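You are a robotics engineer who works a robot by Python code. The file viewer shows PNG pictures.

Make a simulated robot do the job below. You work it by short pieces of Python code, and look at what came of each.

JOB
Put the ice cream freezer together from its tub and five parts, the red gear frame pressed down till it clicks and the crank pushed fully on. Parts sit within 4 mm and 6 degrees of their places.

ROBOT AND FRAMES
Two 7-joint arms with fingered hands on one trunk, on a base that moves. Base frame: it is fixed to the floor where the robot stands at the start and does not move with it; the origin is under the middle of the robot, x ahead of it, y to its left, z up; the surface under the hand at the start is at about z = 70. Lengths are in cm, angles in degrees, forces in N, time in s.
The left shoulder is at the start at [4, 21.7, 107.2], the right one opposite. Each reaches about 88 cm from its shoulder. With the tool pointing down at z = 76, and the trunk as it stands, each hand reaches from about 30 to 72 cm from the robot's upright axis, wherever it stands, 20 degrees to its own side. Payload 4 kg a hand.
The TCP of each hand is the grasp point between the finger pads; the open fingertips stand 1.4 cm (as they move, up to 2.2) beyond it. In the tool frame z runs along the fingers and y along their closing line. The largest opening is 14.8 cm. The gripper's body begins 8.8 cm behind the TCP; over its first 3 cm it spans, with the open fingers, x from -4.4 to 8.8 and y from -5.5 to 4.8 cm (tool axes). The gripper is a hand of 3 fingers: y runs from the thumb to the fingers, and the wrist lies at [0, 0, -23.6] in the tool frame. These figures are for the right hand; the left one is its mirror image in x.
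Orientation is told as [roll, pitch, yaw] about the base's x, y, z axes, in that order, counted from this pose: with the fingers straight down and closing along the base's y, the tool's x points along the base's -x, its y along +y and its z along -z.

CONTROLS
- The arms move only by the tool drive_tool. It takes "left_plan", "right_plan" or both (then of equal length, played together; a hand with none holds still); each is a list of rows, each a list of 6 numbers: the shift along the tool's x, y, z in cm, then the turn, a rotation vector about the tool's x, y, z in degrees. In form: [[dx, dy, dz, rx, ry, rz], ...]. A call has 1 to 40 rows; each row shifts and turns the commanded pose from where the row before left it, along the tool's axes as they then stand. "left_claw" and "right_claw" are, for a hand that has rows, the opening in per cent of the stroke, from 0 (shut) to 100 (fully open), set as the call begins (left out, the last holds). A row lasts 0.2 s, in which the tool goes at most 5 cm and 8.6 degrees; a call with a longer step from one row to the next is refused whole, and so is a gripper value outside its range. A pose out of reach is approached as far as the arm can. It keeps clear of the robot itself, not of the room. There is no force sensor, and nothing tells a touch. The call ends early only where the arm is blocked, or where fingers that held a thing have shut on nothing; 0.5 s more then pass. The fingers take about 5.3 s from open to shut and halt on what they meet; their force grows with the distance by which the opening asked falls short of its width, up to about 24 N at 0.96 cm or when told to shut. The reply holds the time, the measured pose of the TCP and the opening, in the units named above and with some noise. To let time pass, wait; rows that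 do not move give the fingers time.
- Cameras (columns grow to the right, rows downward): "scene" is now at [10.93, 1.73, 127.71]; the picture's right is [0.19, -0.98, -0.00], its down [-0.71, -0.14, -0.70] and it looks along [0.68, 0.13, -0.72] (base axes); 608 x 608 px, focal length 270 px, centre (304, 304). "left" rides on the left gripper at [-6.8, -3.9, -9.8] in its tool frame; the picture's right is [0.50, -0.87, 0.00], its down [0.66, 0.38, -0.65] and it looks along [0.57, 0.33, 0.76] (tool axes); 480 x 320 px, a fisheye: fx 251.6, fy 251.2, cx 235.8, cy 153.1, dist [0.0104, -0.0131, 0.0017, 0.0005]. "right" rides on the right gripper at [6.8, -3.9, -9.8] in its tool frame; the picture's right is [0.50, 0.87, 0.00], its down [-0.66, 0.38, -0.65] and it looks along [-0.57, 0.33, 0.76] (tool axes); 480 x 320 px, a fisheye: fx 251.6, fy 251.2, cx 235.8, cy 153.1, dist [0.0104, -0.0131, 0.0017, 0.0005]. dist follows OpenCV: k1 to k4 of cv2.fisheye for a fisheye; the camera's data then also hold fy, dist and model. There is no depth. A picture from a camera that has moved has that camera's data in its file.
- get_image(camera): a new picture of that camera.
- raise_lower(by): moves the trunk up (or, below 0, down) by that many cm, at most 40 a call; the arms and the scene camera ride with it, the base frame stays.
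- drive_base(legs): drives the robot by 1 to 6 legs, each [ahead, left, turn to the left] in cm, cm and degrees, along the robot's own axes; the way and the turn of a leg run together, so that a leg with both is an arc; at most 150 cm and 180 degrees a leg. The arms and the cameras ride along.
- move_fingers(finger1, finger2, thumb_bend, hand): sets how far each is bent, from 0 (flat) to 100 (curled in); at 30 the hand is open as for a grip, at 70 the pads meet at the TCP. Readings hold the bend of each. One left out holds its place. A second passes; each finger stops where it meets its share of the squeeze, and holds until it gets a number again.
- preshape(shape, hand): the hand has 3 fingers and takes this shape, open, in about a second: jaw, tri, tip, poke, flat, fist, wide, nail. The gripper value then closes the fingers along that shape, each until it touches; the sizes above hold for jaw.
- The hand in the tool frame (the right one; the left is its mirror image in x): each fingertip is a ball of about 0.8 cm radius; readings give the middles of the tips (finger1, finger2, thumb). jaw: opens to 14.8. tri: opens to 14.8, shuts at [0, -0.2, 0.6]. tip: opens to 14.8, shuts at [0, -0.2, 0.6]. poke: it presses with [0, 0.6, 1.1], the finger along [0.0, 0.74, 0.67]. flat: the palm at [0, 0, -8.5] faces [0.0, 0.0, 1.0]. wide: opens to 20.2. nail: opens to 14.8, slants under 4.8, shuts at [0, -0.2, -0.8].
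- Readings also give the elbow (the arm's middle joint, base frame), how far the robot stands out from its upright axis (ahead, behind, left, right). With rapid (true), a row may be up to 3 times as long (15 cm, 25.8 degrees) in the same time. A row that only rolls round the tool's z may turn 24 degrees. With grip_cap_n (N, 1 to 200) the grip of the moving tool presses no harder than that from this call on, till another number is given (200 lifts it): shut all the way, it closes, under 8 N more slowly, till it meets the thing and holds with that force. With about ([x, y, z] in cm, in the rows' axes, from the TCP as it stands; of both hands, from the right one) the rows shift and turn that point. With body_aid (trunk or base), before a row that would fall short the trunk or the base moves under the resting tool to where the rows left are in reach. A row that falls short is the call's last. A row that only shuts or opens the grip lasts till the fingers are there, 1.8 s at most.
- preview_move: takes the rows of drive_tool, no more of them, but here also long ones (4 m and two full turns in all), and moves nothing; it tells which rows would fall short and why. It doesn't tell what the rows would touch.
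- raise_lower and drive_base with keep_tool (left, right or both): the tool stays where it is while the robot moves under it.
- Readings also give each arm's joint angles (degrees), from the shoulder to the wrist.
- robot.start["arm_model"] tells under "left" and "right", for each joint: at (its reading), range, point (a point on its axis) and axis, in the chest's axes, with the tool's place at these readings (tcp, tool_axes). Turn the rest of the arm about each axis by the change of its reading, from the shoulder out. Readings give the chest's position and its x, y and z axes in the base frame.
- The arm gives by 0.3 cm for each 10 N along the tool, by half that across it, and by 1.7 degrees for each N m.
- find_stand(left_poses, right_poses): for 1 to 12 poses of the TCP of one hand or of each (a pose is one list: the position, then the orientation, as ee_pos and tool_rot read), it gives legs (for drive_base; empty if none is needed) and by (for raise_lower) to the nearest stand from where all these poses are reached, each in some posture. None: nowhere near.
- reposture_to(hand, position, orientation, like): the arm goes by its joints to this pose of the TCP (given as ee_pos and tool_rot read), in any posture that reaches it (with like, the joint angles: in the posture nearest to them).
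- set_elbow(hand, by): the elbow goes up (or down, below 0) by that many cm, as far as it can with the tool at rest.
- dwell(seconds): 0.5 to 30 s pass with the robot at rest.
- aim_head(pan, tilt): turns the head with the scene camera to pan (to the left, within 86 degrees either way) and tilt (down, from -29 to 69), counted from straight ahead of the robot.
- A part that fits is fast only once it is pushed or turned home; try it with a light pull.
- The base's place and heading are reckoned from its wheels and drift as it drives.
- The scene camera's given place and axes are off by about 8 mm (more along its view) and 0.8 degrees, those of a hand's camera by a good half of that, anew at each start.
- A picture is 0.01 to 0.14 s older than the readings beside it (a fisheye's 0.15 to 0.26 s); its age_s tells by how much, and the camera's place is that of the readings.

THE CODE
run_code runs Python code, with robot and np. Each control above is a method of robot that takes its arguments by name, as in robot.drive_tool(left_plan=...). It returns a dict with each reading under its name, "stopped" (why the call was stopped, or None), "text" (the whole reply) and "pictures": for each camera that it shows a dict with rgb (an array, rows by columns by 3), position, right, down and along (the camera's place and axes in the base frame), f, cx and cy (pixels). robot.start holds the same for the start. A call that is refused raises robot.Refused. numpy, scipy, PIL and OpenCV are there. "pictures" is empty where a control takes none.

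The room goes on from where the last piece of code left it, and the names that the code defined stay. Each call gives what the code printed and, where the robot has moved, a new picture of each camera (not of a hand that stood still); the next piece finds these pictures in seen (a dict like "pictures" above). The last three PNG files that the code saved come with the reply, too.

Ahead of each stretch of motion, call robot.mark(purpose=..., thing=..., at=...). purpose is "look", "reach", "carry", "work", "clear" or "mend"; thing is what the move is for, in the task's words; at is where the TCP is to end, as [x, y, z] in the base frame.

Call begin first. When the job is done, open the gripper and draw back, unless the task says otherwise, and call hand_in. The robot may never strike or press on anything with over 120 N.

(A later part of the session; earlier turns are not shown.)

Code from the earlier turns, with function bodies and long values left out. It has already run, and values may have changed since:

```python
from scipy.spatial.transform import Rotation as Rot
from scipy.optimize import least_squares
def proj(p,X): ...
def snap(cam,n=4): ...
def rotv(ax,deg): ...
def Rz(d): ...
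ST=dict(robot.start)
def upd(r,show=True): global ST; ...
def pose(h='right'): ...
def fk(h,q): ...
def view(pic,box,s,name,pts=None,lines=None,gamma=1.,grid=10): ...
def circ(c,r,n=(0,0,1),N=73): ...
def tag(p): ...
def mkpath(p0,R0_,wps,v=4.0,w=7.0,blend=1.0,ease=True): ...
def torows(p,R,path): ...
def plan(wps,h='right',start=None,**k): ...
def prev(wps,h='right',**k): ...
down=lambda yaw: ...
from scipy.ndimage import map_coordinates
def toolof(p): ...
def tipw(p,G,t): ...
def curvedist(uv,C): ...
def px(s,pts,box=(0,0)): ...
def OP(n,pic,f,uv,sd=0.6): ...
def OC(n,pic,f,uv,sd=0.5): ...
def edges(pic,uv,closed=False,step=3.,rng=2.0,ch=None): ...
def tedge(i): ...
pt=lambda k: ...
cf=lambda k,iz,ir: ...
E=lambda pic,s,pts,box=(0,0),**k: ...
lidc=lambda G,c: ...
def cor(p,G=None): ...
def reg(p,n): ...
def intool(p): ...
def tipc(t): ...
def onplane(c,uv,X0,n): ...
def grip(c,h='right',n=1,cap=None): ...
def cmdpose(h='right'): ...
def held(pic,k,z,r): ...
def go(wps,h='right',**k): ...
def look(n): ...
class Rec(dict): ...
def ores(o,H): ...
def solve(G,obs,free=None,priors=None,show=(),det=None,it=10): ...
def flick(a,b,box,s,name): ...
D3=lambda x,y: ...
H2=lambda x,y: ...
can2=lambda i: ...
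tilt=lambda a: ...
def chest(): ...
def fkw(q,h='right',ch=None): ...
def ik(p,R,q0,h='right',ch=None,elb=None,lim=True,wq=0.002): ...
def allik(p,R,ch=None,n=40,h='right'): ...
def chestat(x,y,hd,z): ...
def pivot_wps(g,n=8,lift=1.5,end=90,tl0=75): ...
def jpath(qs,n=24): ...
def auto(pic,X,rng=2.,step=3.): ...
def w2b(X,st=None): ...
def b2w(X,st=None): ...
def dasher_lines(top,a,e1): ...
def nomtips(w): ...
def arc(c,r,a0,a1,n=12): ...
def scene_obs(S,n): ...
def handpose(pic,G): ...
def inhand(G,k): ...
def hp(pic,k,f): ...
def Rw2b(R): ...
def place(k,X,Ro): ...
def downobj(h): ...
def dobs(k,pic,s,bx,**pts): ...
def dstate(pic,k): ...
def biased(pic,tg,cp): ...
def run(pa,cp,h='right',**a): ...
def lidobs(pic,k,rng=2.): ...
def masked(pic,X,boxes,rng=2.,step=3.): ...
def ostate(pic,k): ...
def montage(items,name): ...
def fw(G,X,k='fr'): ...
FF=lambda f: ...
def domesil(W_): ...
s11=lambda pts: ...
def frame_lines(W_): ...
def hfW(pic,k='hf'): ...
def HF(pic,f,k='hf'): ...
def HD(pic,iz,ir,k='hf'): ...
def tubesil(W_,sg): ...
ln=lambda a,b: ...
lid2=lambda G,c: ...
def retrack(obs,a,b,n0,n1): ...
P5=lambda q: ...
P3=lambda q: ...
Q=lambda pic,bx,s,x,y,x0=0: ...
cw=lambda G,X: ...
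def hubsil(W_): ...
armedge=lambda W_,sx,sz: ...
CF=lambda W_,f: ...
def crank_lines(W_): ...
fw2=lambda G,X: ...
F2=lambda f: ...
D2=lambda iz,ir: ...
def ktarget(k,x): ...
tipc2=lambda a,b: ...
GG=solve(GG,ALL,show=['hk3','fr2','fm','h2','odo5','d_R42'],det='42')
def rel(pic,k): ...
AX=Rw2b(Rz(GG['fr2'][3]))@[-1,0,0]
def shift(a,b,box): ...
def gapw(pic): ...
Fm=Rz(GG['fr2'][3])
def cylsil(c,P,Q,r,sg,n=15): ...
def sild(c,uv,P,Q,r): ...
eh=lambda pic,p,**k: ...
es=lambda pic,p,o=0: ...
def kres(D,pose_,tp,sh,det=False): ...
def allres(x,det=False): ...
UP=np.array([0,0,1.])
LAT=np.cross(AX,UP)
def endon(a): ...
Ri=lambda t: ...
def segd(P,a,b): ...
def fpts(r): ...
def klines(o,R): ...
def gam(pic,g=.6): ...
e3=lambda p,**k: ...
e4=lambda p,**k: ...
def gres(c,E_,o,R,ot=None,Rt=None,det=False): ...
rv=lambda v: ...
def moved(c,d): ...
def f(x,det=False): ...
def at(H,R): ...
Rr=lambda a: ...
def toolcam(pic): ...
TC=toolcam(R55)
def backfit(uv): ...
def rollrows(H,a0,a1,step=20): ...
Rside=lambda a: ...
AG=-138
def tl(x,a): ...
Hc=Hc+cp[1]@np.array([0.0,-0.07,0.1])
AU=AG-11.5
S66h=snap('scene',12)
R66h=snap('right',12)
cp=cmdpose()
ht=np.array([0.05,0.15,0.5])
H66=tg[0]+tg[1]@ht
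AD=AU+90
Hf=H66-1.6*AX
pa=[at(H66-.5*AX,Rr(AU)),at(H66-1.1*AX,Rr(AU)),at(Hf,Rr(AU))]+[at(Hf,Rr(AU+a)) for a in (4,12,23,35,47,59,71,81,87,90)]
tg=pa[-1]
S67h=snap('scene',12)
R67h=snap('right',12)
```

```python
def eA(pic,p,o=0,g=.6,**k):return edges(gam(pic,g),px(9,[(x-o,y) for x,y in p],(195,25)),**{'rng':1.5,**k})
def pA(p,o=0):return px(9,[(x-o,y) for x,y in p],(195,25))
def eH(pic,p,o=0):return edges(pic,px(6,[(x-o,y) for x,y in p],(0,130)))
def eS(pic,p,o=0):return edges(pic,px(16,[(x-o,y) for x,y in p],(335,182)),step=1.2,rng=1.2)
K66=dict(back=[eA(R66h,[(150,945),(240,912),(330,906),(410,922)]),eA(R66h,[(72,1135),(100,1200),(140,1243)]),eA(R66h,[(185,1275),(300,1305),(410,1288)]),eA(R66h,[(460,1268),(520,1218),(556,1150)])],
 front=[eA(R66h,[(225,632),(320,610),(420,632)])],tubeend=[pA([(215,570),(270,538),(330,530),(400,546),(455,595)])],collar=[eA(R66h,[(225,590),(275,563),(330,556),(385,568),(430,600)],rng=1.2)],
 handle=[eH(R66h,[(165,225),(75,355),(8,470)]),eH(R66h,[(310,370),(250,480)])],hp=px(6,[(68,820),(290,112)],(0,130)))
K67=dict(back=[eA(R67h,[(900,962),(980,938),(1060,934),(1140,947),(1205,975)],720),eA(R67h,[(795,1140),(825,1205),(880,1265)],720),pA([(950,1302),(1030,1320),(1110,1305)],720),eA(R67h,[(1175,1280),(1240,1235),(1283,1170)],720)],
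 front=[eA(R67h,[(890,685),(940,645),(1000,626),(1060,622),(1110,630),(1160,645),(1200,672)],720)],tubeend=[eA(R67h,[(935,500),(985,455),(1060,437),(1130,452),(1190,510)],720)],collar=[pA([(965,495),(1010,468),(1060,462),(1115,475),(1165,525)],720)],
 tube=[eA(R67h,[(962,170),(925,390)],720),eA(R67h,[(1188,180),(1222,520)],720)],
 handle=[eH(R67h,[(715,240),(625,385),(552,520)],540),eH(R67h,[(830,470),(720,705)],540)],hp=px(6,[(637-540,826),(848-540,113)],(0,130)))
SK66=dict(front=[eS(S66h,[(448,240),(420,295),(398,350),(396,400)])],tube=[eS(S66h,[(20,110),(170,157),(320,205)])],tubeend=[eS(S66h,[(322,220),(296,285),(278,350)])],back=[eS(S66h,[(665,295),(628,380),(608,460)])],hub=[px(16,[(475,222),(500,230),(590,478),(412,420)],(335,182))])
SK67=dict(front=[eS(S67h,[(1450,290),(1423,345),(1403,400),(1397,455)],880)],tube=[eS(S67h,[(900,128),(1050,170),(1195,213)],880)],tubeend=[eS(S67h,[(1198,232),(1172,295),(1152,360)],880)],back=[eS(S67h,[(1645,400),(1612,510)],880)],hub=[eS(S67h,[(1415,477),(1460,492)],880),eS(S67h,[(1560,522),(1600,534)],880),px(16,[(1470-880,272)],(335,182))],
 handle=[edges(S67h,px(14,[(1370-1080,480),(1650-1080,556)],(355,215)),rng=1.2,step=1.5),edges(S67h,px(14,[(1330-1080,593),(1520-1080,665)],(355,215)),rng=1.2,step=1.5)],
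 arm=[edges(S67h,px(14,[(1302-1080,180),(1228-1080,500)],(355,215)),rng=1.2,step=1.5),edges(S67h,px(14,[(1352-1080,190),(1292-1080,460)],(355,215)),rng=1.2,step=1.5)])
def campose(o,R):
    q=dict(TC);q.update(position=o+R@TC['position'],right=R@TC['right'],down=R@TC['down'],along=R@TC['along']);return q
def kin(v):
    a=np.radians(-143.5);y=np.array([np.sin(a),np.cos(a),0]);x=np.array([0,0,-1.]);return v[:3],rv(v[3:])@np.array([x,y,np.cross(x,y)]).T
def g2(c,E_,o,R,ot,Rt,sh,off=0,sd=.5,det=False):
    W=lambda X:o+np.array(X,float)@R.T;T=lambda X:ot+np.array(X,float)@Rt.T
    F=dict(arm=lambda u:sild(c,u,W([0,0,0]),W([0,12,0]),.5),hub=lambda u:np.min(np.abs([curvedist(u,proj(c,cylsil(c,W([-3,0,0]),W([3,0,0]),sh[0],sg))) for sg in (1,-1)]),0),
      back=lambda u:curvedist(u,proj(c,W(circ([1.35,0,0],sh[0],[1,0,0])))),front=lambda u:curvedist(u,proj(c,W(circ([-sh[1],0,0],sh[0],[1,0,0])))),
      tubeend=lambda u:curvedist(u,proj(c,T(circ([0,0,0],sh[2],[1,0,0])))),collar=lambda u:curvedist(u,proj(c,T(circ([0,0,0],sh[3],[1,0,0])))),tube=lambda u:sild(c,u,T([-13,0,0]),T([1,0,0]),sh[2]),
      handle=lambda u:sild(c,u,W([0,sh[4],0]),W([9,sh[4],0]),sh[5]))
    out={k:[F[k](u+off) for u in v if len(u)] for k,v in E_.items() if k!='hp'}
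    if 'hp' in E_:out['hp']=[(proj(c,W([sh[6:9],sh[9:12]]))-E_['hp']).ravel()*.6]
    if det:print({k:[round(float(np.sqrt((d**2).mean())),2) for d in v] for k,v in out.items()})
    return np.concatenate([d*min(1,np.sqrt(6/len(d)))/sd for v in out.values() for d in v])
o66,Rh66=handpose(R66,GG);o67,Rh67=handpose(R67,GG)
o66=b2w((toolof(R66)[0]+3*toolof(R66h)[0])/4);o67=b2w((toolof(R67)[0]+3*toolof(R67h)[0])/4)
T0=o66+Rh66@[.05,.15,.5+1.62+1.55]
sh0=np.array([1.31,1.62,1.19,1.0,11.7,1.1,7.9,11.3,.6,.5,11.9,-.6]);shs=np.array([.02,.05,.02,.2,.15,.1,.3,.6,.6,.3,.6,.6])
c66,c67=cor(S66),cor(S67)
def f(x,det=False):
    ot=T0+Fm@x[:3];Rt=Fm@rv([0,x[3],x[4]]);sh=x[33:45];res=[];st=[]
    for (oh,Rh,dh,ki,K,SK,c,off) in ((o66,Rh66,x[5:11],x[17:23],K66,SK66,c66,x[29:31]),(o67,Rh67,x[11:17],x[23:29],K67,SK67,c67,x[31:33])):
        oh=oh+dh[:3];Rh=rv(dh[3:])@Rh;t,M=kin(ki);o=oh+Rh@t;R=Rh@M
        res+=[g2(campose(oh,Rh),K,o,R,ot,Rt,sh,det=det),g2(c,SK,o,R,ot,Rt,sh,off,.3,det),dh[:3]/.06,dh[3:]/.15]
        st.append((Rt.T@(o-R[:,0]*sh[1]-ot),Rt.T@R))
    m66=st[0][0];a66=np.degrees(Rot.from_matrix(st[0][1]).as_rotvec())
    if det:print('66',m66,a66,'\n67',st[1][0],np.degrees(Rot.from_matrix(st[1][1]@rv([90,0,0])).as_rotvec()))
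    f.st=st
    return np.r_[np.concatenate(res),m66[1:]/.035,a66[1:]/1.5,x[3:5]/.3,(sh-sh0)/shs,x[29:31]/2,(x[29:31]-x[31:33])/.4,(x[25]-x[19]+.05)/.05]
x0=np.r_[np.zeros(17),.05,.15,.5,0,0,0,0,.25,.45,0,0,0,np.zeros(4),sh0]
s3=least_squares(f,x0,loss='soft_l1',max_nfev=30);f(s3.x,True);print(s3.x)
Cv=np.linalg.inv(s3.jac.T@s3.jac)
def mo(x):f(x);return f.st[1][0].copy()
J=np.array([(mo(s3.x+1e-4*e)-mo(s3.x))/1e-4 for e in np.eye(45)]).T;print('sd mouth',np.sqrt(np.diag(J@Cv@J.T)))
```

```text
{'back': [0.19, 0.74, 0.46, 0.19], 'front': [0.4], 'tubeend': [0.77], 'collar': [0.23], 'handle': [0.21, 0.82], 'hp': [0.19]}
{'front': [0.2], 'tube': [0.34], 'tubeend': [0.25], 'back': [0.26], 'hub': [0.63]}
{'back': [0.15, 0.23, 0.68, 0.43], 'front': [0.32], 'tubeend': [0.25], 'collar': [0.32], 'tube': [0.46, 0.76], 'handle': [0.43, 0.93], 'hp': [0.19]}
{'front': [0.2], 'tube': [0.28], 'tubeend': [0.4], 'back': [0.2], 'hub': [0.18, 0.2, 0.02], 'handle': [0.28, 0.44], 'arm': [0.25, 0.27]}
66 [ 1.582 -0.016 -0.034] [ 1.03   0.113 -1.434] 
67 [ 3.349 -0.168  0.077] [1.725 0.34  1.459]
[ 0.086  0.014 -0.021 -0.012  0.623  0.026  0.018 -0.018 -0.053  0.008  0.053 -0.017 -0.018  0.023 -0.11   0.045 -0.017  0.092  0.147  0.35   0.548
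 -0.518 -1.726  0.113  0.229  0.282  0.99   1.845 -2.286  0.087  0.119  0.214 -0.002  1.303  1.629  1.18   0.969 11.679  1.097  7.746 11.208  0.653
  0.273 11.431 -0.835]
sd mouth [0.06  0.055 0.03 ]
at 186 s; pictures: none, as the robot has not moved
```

```python
cp=cmdpose();mt=np.array([0.1,0.2,1.95]);M0=cp[0]+cp[1]@mt
RI=rv(-1.3*UP)@rv(1.4*AX)@cp[1];M1=M0+0.15*LAT-0.06*UP
atm=lambda s,d=0:(M1+s*AX+d-RI@mt,RI)
print(RI[:,1],Rr(AD+1.4)[:,1])
robot.mark(purpose='carry',thing='crank',at=[float(v) for v in atm(3.1)[0]])
pa=[atm(s) for s in (.25,.5,.7,.9,1.1,1.3)];tg=pa[-1];r=run(pa,cp)
look(68);print(ST['right_fingertips']);e=toolof(R68)[0]-tg[0];print('err ax,lat,up',e@AX,e@LAT,e[2])
montage([(toolcam(globals()['R%d'%n]),(0,0,300,300),3,dict(gamma=.6,lines=tl([.05,.15,.5],-143.5))) for n in (67,68)],'m.png')
montage([(S67,(320,170,420,270),8,{}),(S68,(320,170,420,270),8,{})],'m2.png')
```

```text
[ 0.607 -0.124  0.785] [ 0.609 -0.11   0.785]
t 187.8 stopped: None
  right_ee_pos [64.17, 29.67, 96.61]
  right_tool_rot [90.0, 38.1, -11.5]
  right_grip_width 1.78
  right_bend [65.0, 65.0, 64.0]
  right_joint angles [-37.7, 97.2, 10.7, 116.1, -101.3, -31.9, -122.9]
  right_elbow [49.01, -16.06, 109.7]
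  robot x, y, heading [3.96, 20.64, 41.9]
  chest position [3.7, 20.78, 107.3]
  rows 6 err [-0.156 -0.027  0.031] [-0.008 -0.178  0.091]
  cam tcp [64.419 29.814 96.594] [ 89.978  38.17  -11.71 ]
[[1.43, 1.25, 0.37], [-1.49, 1.05, 0.34], [-0.04, -1.74, 0.48]]
err ax,lat,up 0.13194865668575945 0.07058458441157069 0.014980576529566747
at 188 s; pictures: scene, right, m.png, m2.png
```

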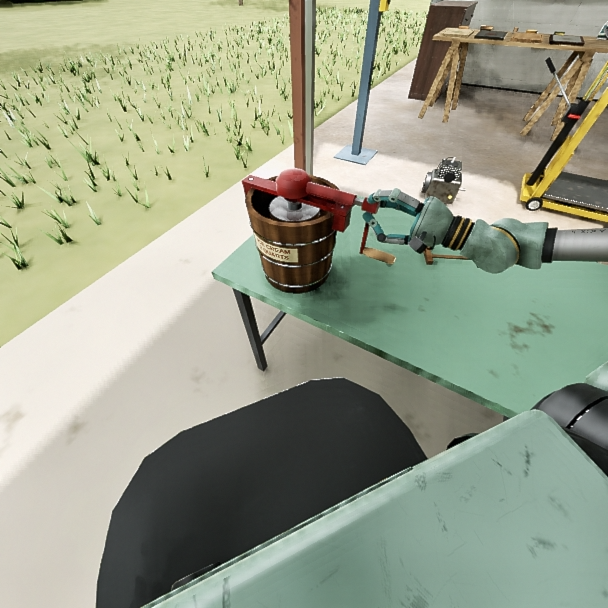

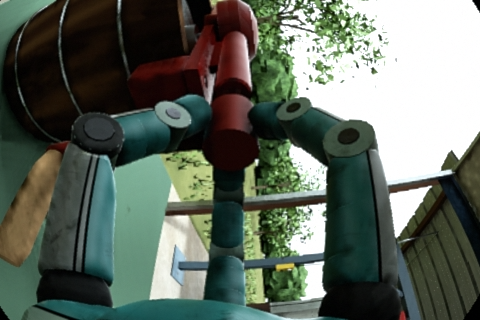

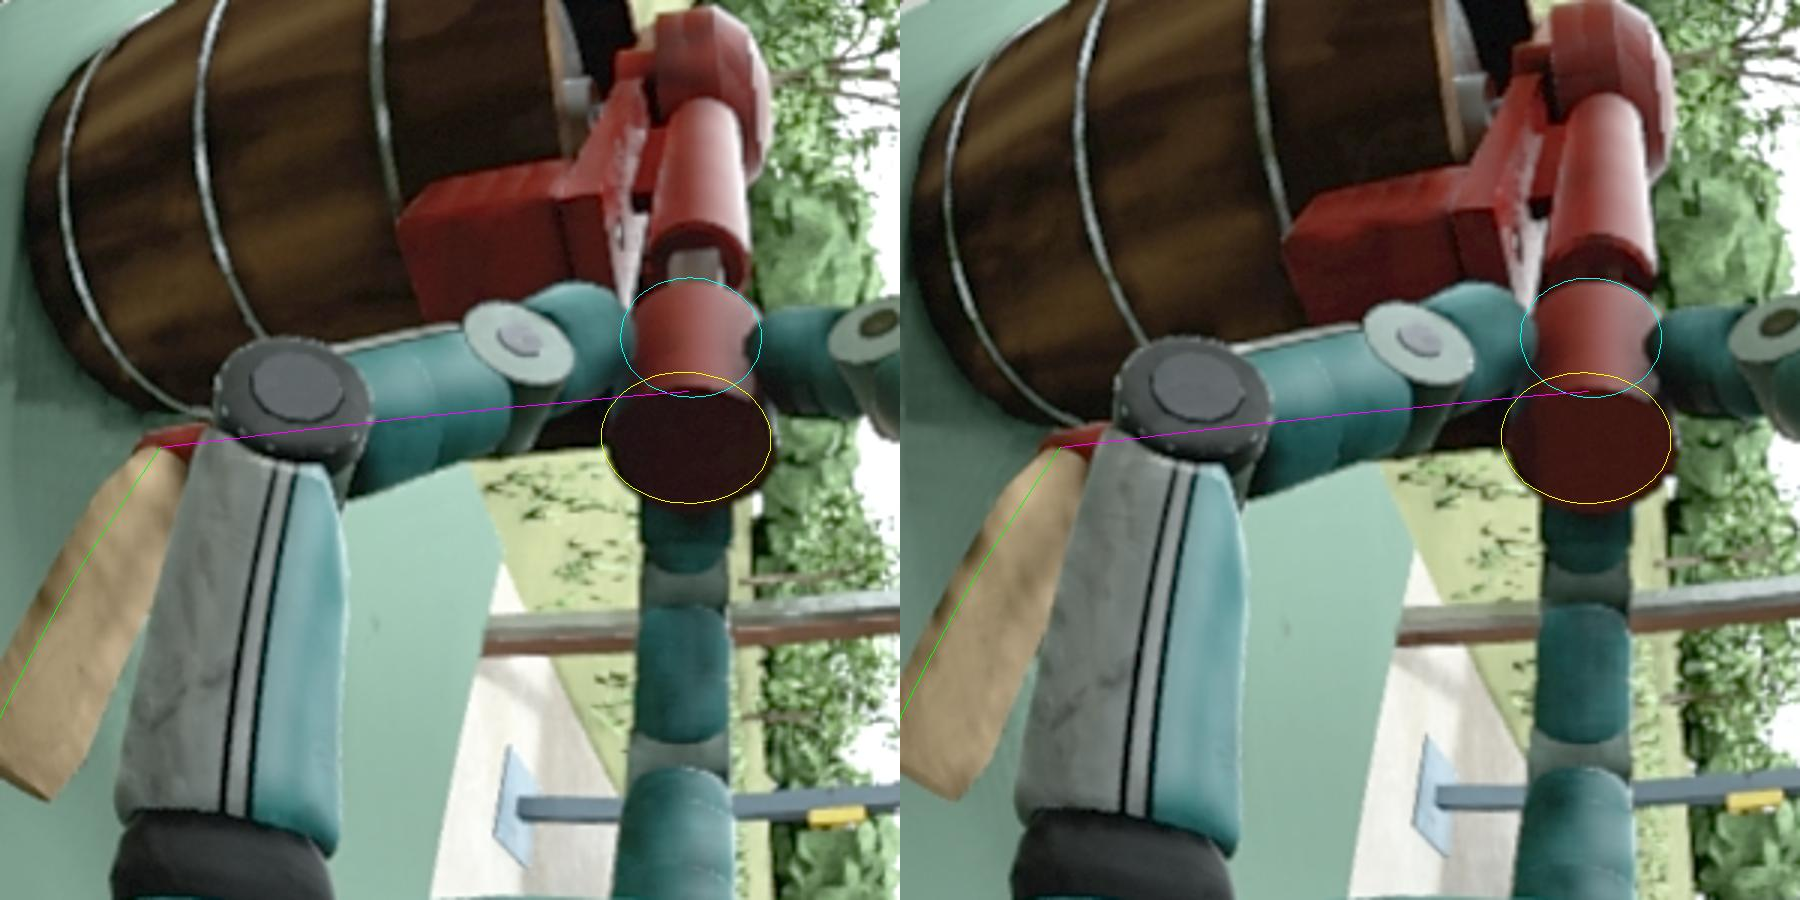

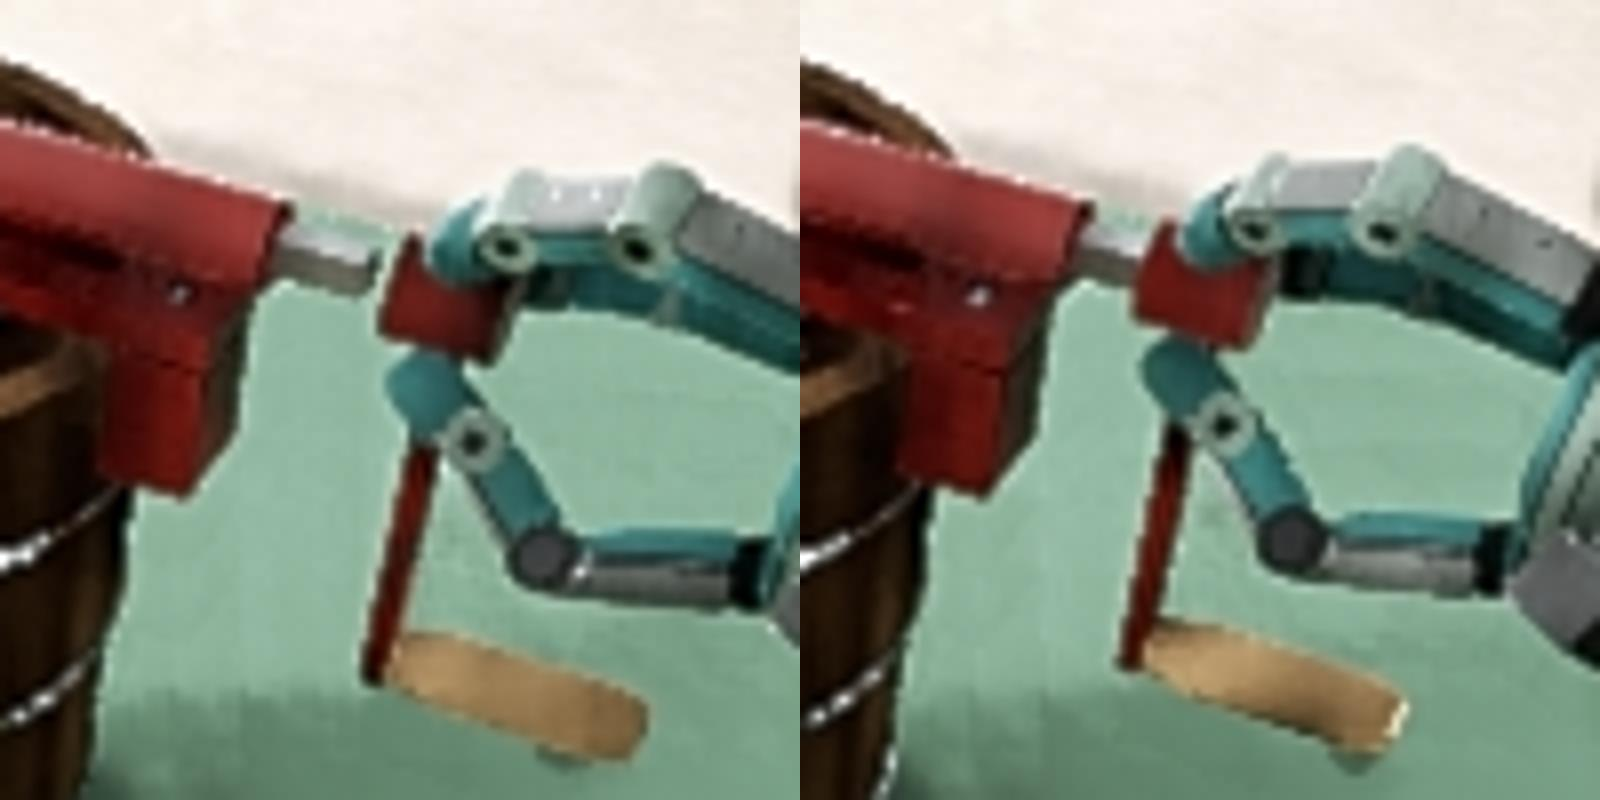

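```python
robot.mark(purpose='work',thing='crank',at=[float(v) for v in atm(3.1)[0]])
cp=cmdpose()
pa=[atm(s) for s in (1.7,2.1,2.5,2.85,3.15,3.4,3.65,3.85,3.85)];tg=pa[-1]
print(robot.preview_move(right_plan=torows(*cp,pa))['text'][:120])
r=run(pa,cp)
look(69);print(ST['right_fingertips']);e=toolof(R69)[0]-tg[0];print('err ax,lat,up',e@AX,e@LAT,e[2])
REG3={'frame end':(240,172,272,198),'dome':(275,165,312,200),'label':(255,238,300,265),'tub foot':(265,275,325,295),'table leg':(240,310,272,372),'table stain':(505,310,560,345)}
print({k:np.round(shift(S68,S69,REG3[k]),2).tolist() for k in REG3})
montage([(toolcam(globals()['R%d'%n]),(0,0,300,300),3,dict(gamma=.6,lines=tl([.05,.15,.5],-143.5))) for n in (68,69)],'m.png')
montage([(S64,(320,170,420,270),8,{}),(S69,(320,170,420,270),8,{})],'m2.png')
```

```text
every row is in reach
right fingertips at the last pose, as now bent (base frame): [[64.6, 32.6, 98.5], [66.6, 32.2, 96.
t 189.8 stopped: None
  right_ee_pos [64.59, 31.61, 96.47]
  right_tool_rot [90.0, 38.2, -11.8]
  right_grip_width 1.77
  right_bend [65.0, 65.0, 64.0]
  right_joint angles [-47.6, 103.0, 17.5, 115.2, -90.4, -36.6, -128.5]
  right_elbow [51.08, -13.39, 111.41]
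  robot x, y, heading [3.95, 20.62, 41.8]
  chest position [3.57, 20.51, 107.34]
  rows 9 err [-0.195 -0.595 -0.109] [ 0.012 -0.08  -0.21 ]
  cam tcp [64.704 31.561 96.438] [ 90.013  38.314 -11.889]
[[1.43, 1.25, 0.37], [-1.5, 1.08, 0.36], [-0.04, -1.74, 0.48]]
err ax,lat,up -0.6483192582400034 0.03666372165511195 -0.14040401250522905
{'frame end': [-0.69, 0.26], 'dome': [-0.64, 0.07], 'label': [-0.56, 0.01], 'tub foot': [-0.34, 0.03], 'table leg': [-0.21, 0.07], 'table stain': [-0.57, -0.37]}
at 190 s; pictures: scene, right, m.png, m2.png
```

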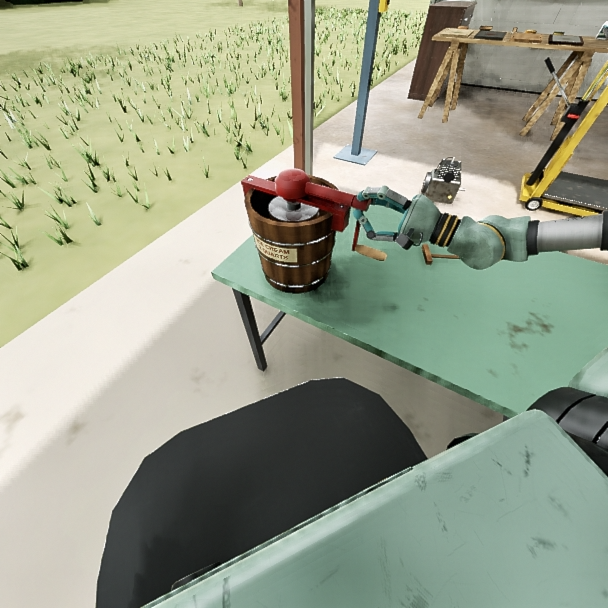

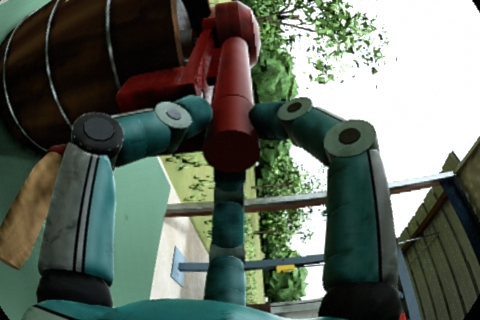

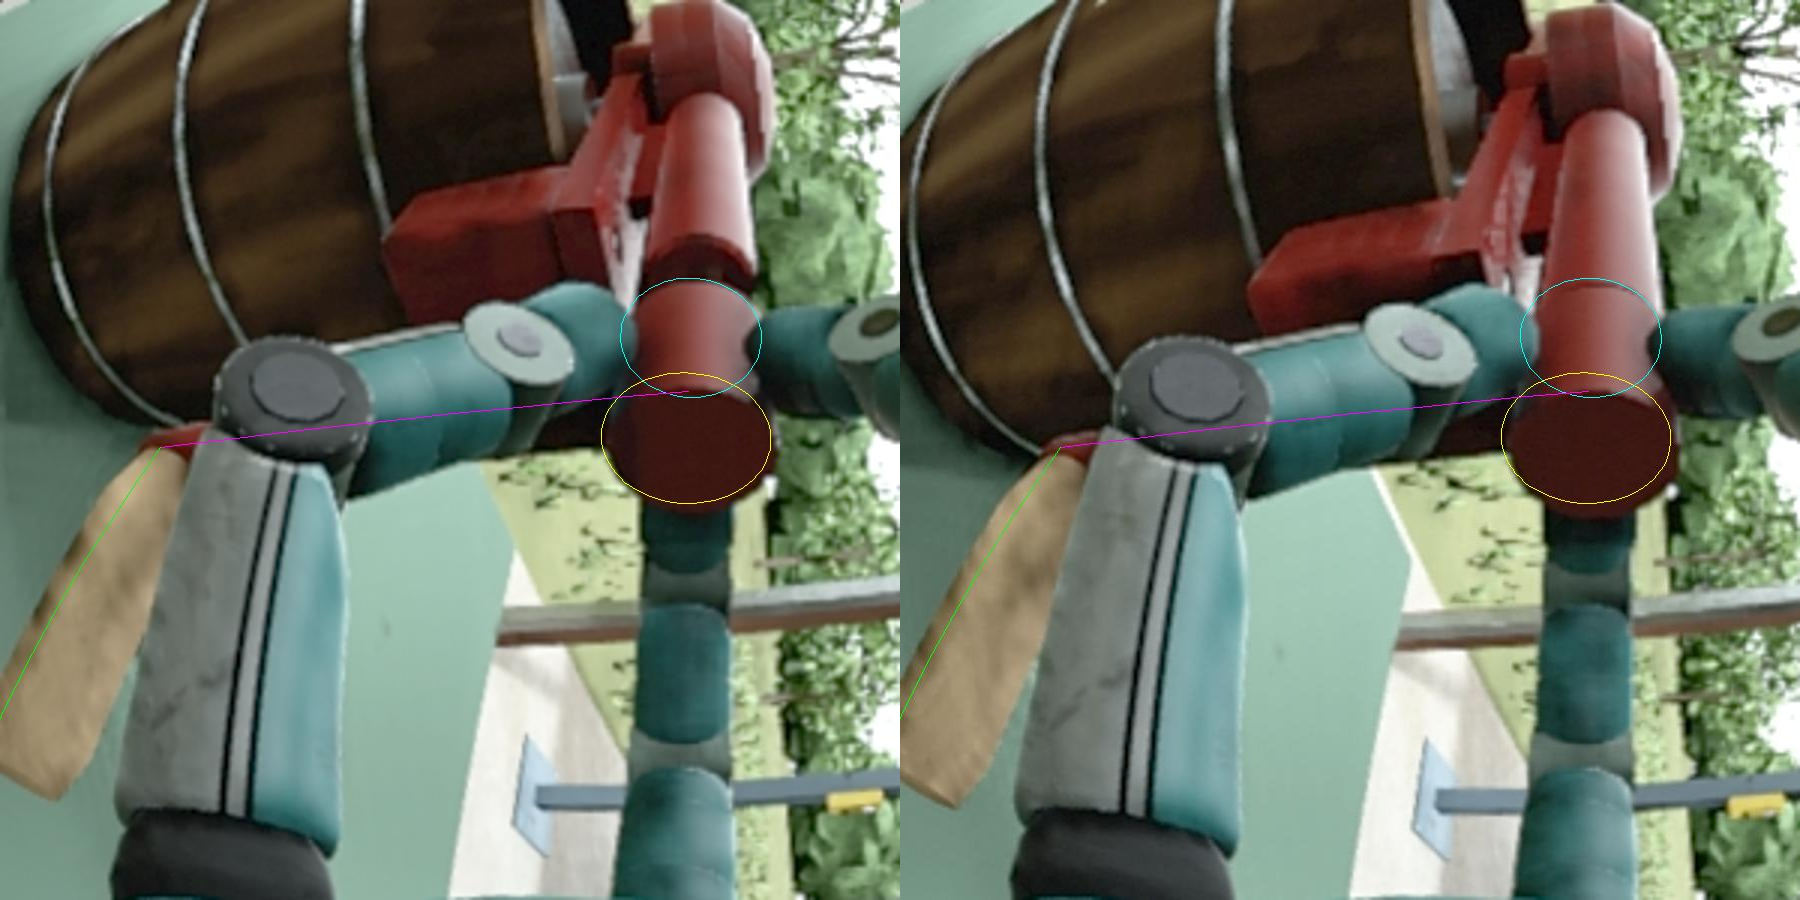

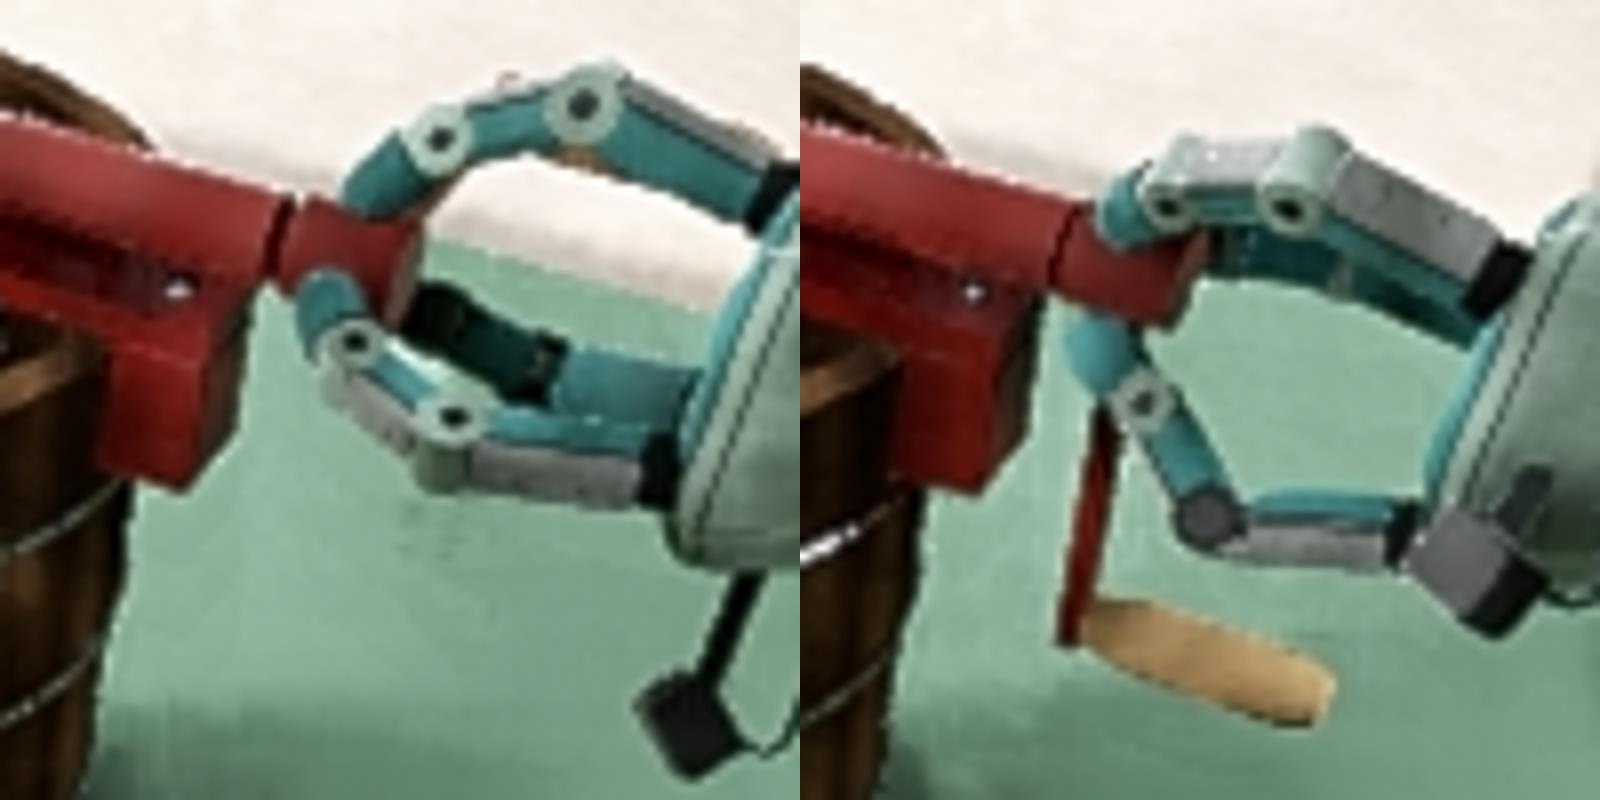

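```python
cp=cmdpose();end=atm(-9,4*UP)
robot.mark(purpose='clear',thing='crank',at=[float(v) for v in end[0]])
print(robot.preview_move(right_plan=torows(*cp,[atm(3.2),atm(0),atm(-4,1.5*UP),end]))['text'][:100])
r=run([atm(3.5),atm(3.2)],cp)
cp=cmdpose()
pa=[atm(3.2),atm(3.2),atm(3.2),atm(2.6),atm(1.2),atm(-1),atm(-4,1.3*UP),atm(-7.3,3.1*UP),end]
r=run(pa,cp,right_claw=45)
look(70);S70h=snap('scene',12)
view(R70,(0,0,480,320),3,'m.png',gamma=.6)
montage([(S69,(320,170,420,270),8,{}),(S70h,(320,170,420,270),8,{})],'m2.png')
view(S70h,(225,155,405,305),7,'m3.png',gamma=.7)
```

```text
every row is in reach
right fingertips at the last pose, as now bent (base frame): [[62.2, 20.0, 102
t 190.6 stopped: None
  right_ee_pos [64.66, 31.69, 96.39]
  right_tool_rot [90.0, 38.1, -11.7]
  right_grip_width 1.77
  right_bend [65.0, 65.0, 64.0]
  right_joint angles [-46.6, 102.4, 16.8, 115.3, -91.7, -36.2, -127.8]
  right_elbow [50.52, -13.41, 111.05]
  robot x, y, heading [3.96, 20.66, 41.9]
  chest position [3.76, 20.7, 107.32]
  rows 2 err [-0.008  0.124 -0.189] [-0.008 -0.178 -0.109]
t 194.3 stopped: None
  right_ee_pos [62.46, 19.43, 100.79]
  right_tool_rot [90.0, 38.3, -11.8]
  right_grip_width 6.72
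  right_bend [52.0, 52.0, 52.0]
  right_joint angles [2.7, 116.7, -47.2, 118.7, -94.8, -62.8, -105.8]
  right_elbow [44.48, -17.02, 121.72]
  robot x, y, heading [3.96, 20.64, 41.9]
  chest position [3.71, 20.74, 107.15]
  rows 9 err [-0.012 -0.135  0.211] [ 0.032  0.018 -0.21 ]
  cam tcp [ 62.445  19.562 100.778] [ 89.893  38.349 -11.77 ]
at 194 s; pictures: scene, right, m.png, m2.png, m3.png
```

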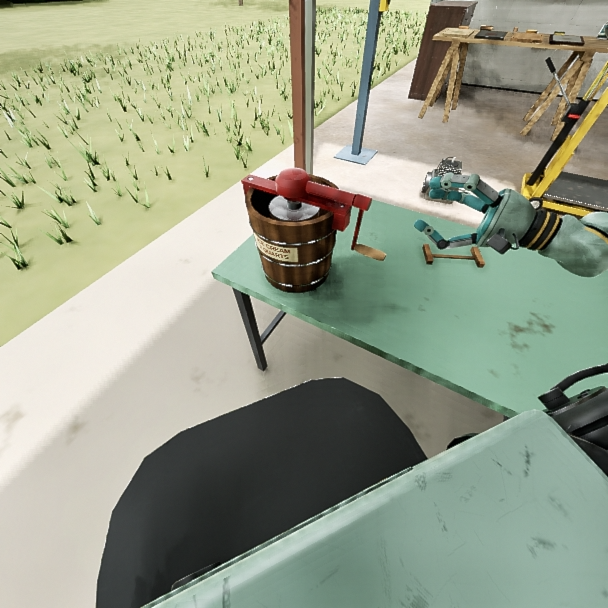

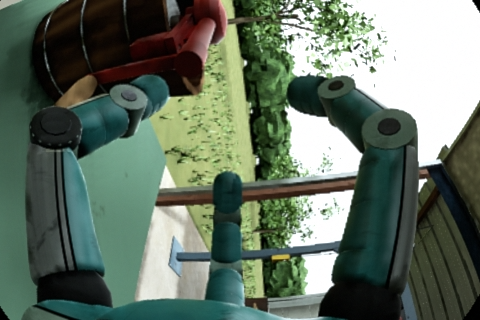

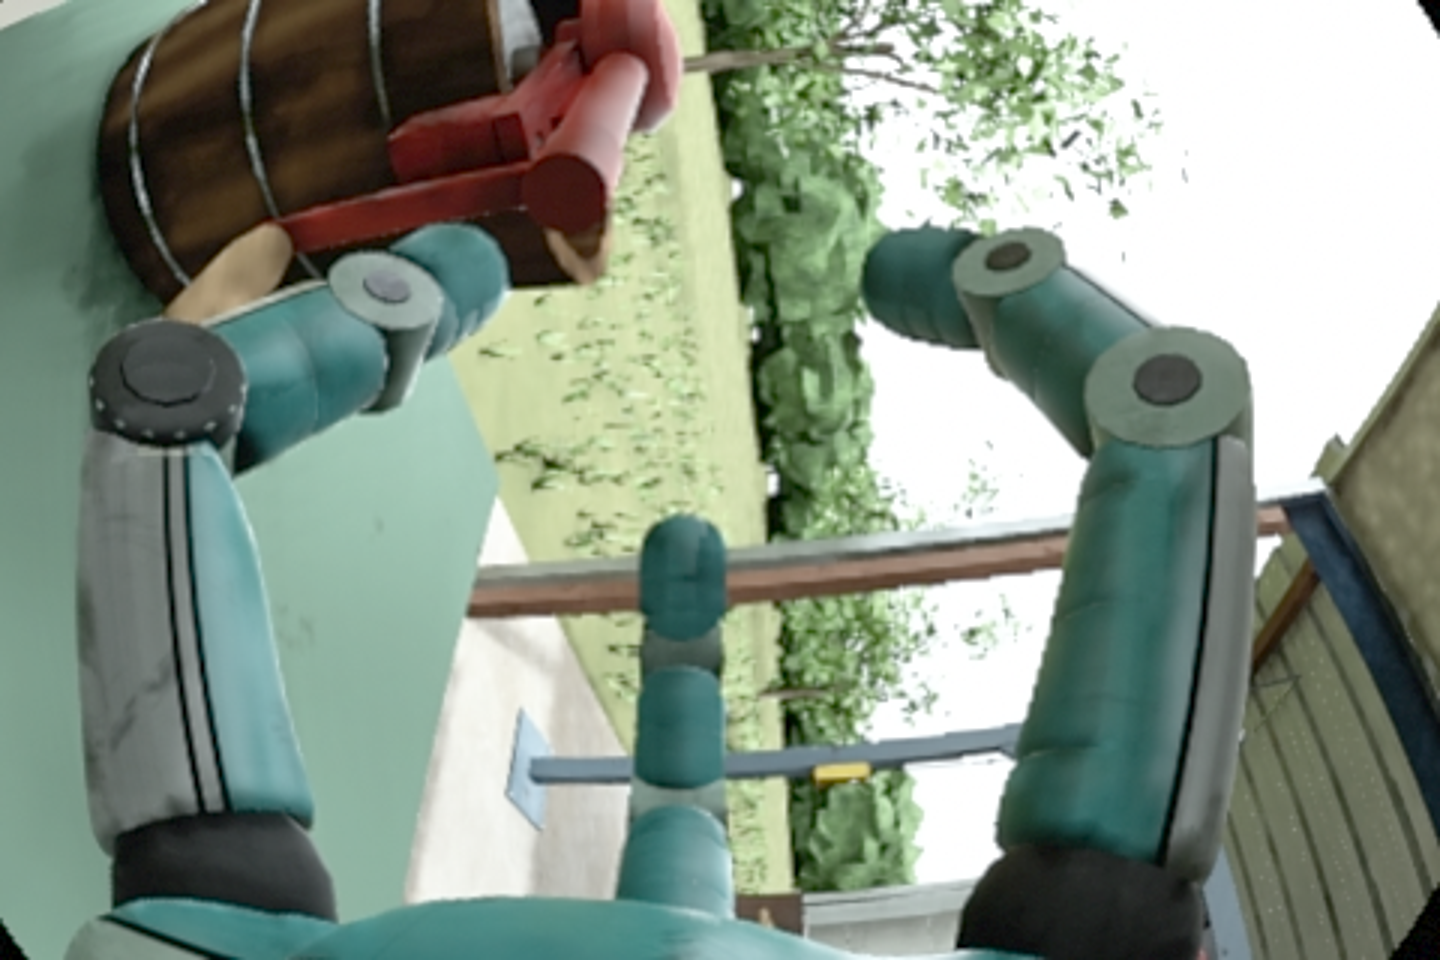

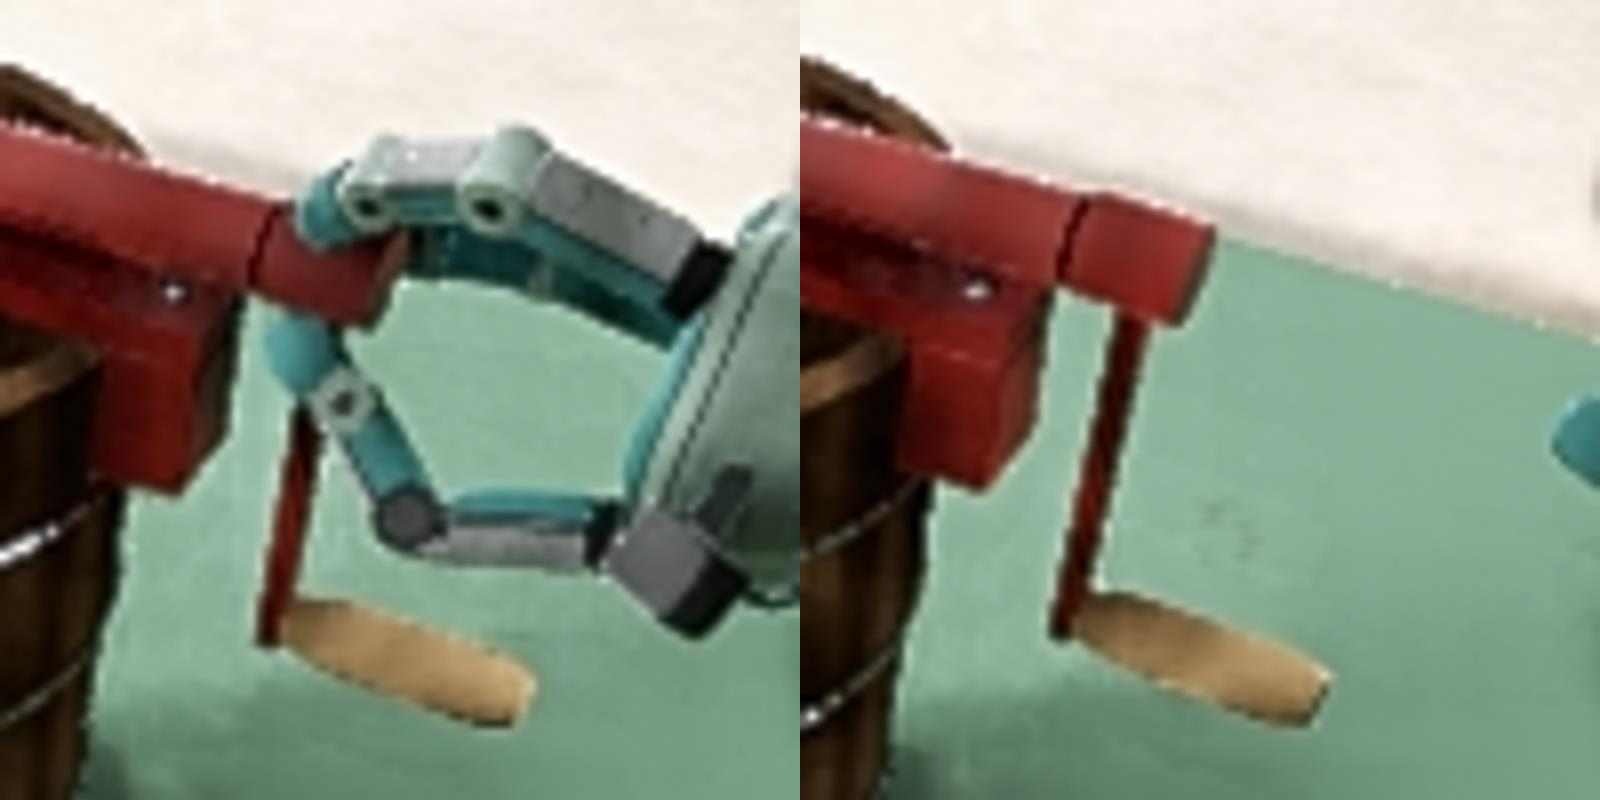

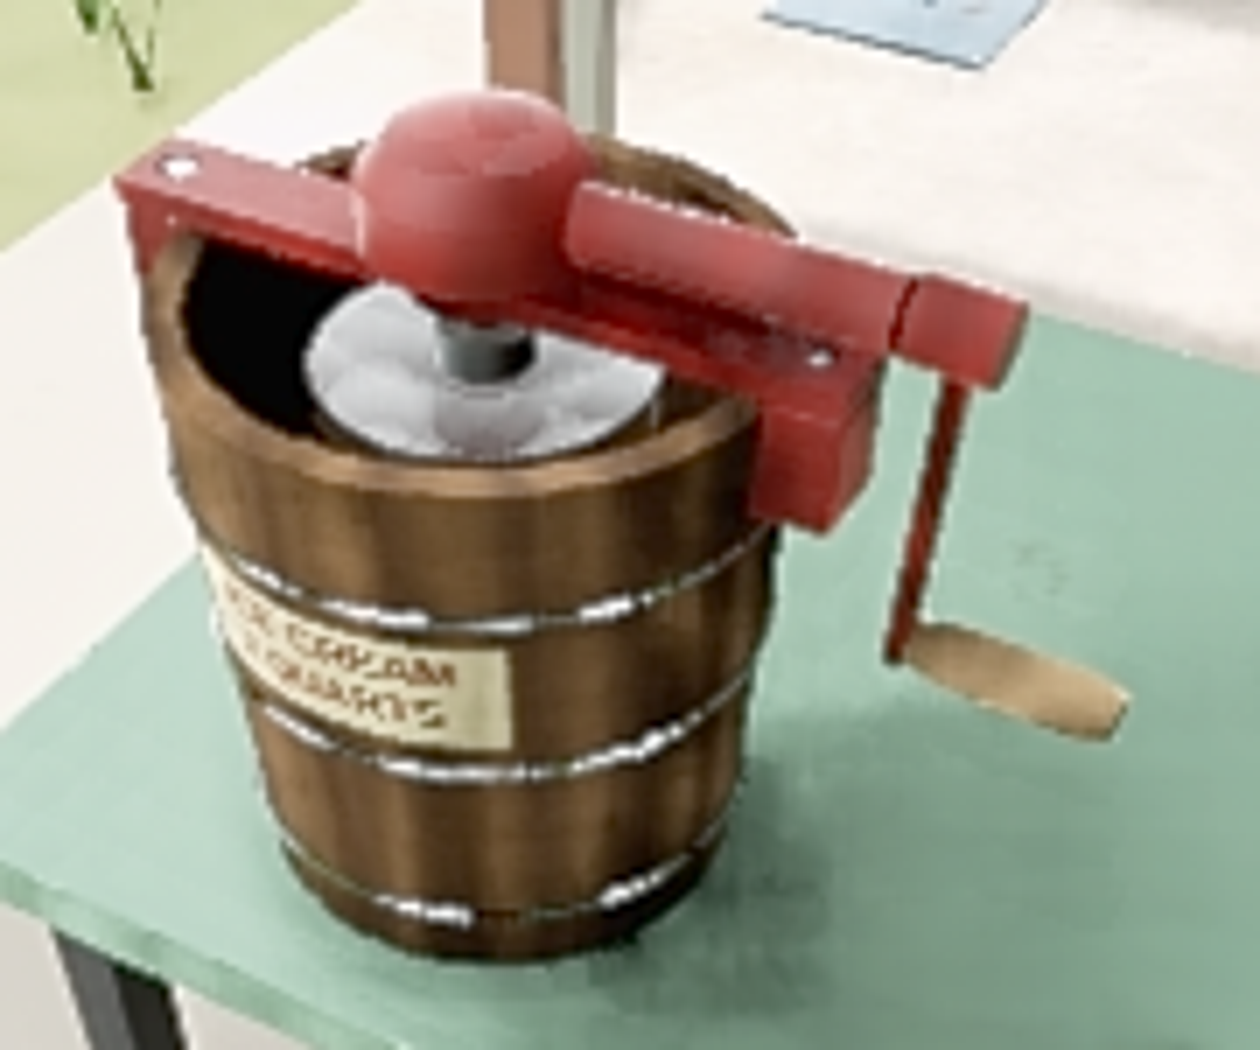

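```python
upd(robot.dwell(seconds=4));look(71);S71h=snap('scene',12)
B={'hub back':(364,196,374,212),'handle':(360,241,389,262),'ear':(330,208,351,233),'dome':(275,165,312,200)}
for a,b,n in ((S69,S70h,'press->free'),(S70h,S71h,'4 s'),(S64,S71h,'2mm out->now')):print(n,{k:np.round(shift(a,b,v),2).tolist() for k,v in B.items()})
def sgap(pic):
    out=[]
    for y in np.arange(196,203,1.):
        q=np.linspace([350.2-(y-199)*.35,y-.9],[356.6-(y-199)*.35,y+.9],60);g=map_coordinates(pic['rgb'][...,0].astype(float),[q[:,1],q[:,0]],order=1)
        out.append(np.sum(1-g/np.linspace(g[0],g[-1],60))*np.linalg.norm(q[1]-q[0]))
    return np.mean(out)
print([round(float(sgap(p)),2) for p in (S69,S70h,S71h,S64)])
x=s3.x;ot=T0+Fm@x[:3];Rt=Fm@rv([0,x[3],x[4]]);Rn=Rt@rv([-90,0,0]);on=ot+Rt@[.25+1.62,0,0]
montage([(cor(R71),(40,0,240,120),5,dict(gamma=.6,lines=klines(on,Rn))),(cor(S71),(335,185,400,270),10,dict(lines=klines(on,Rn)))],'m.png')
```

```text
t 198.3 stopped: None
  right_ee_pos [62.48, 19.45, 100.78]
  right_tool_rot [89.9, 38.2, -11.7]
  right_grip_width 6.72
  right_bend [52.0, 52.0, 52.0]
  right_joint angles [2.6, 116.7, -47.1, 118.7, -94.8, -62.9, -105.9]
  right_elbow [44.39, -17.1, 121.6]
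  robot x, y, heading [3.96, 20.64, 41.9]
  chest position [3.71, 20.73, 107.15]
  cam tcp [ 62.464  19.577 100.765] [ 89.979  38.304 -11.692]
press->free {'hub back': [0.16, 1.65], 'handle': [0.16, -0.05], 'ear': [0.92, -0.55], 'dome': [0.39, -0.7]}
4 s {'hub back': [0.02, -0.01], 'handle': [-0.0, 0.02], 'ear': [-0.01, 0.01], 'dome': [0.01, 0.0]}
2mm out->now {'hub back': [0.24, 0.67], 'handle': [0.97, 0.25], 'ear': [-0.13, -0.04], 'dome': [-0.06, 0.09]}
[0.41, 0.55, 0.56, 1.08]
at 198 s; pictures: scene, m.png
```

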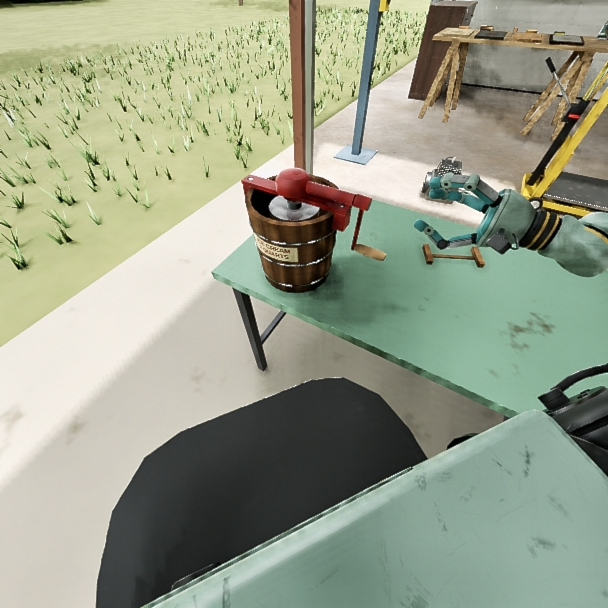

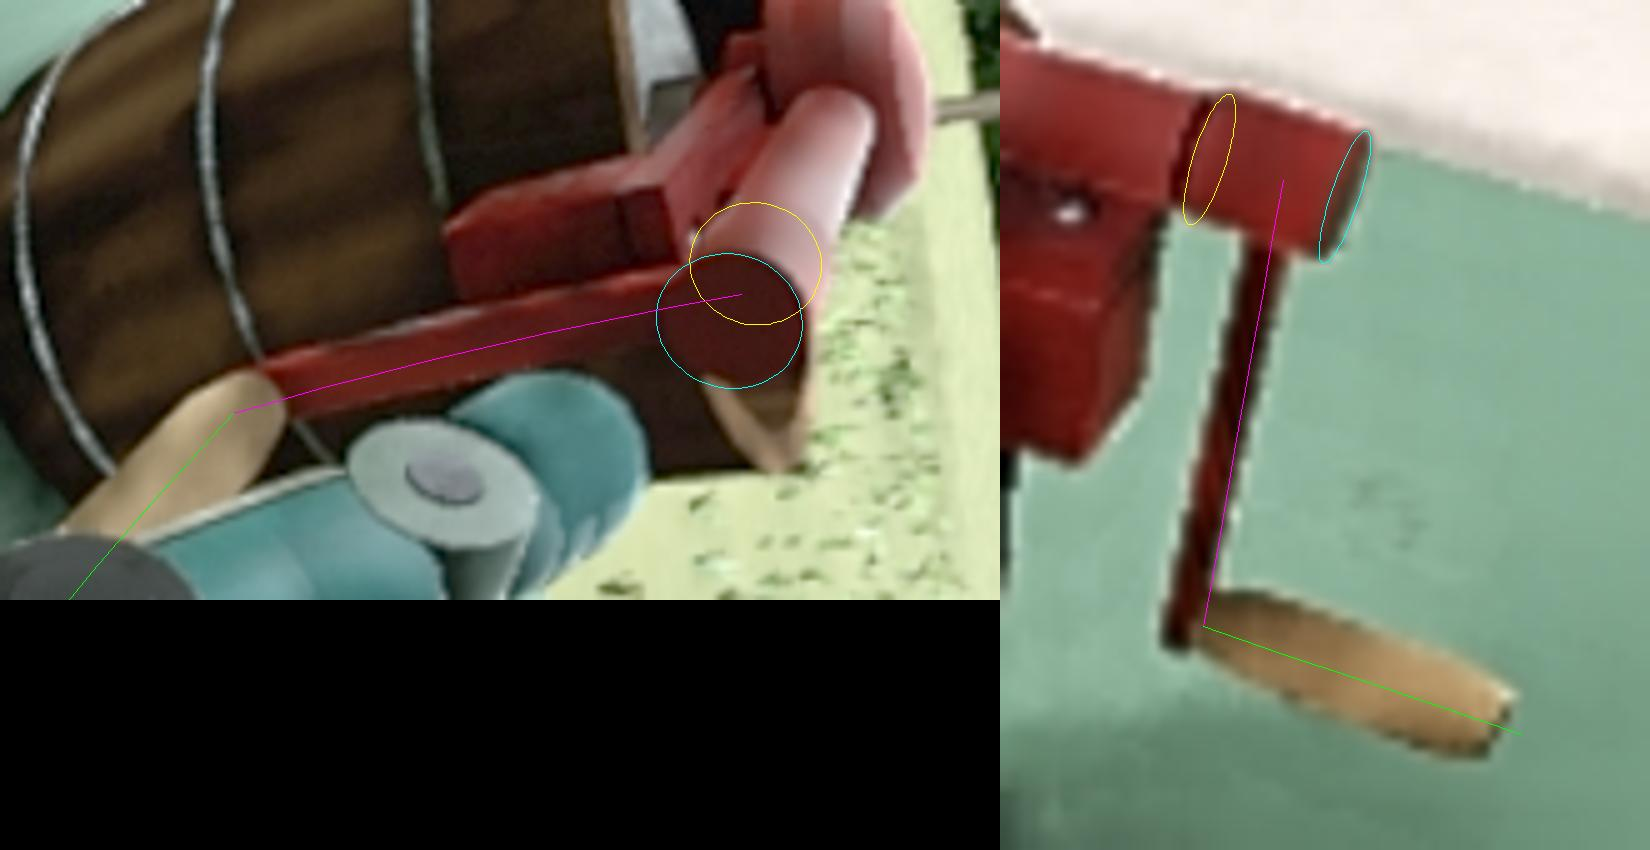

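Request:
hand_in()

```text
Handed in.
```

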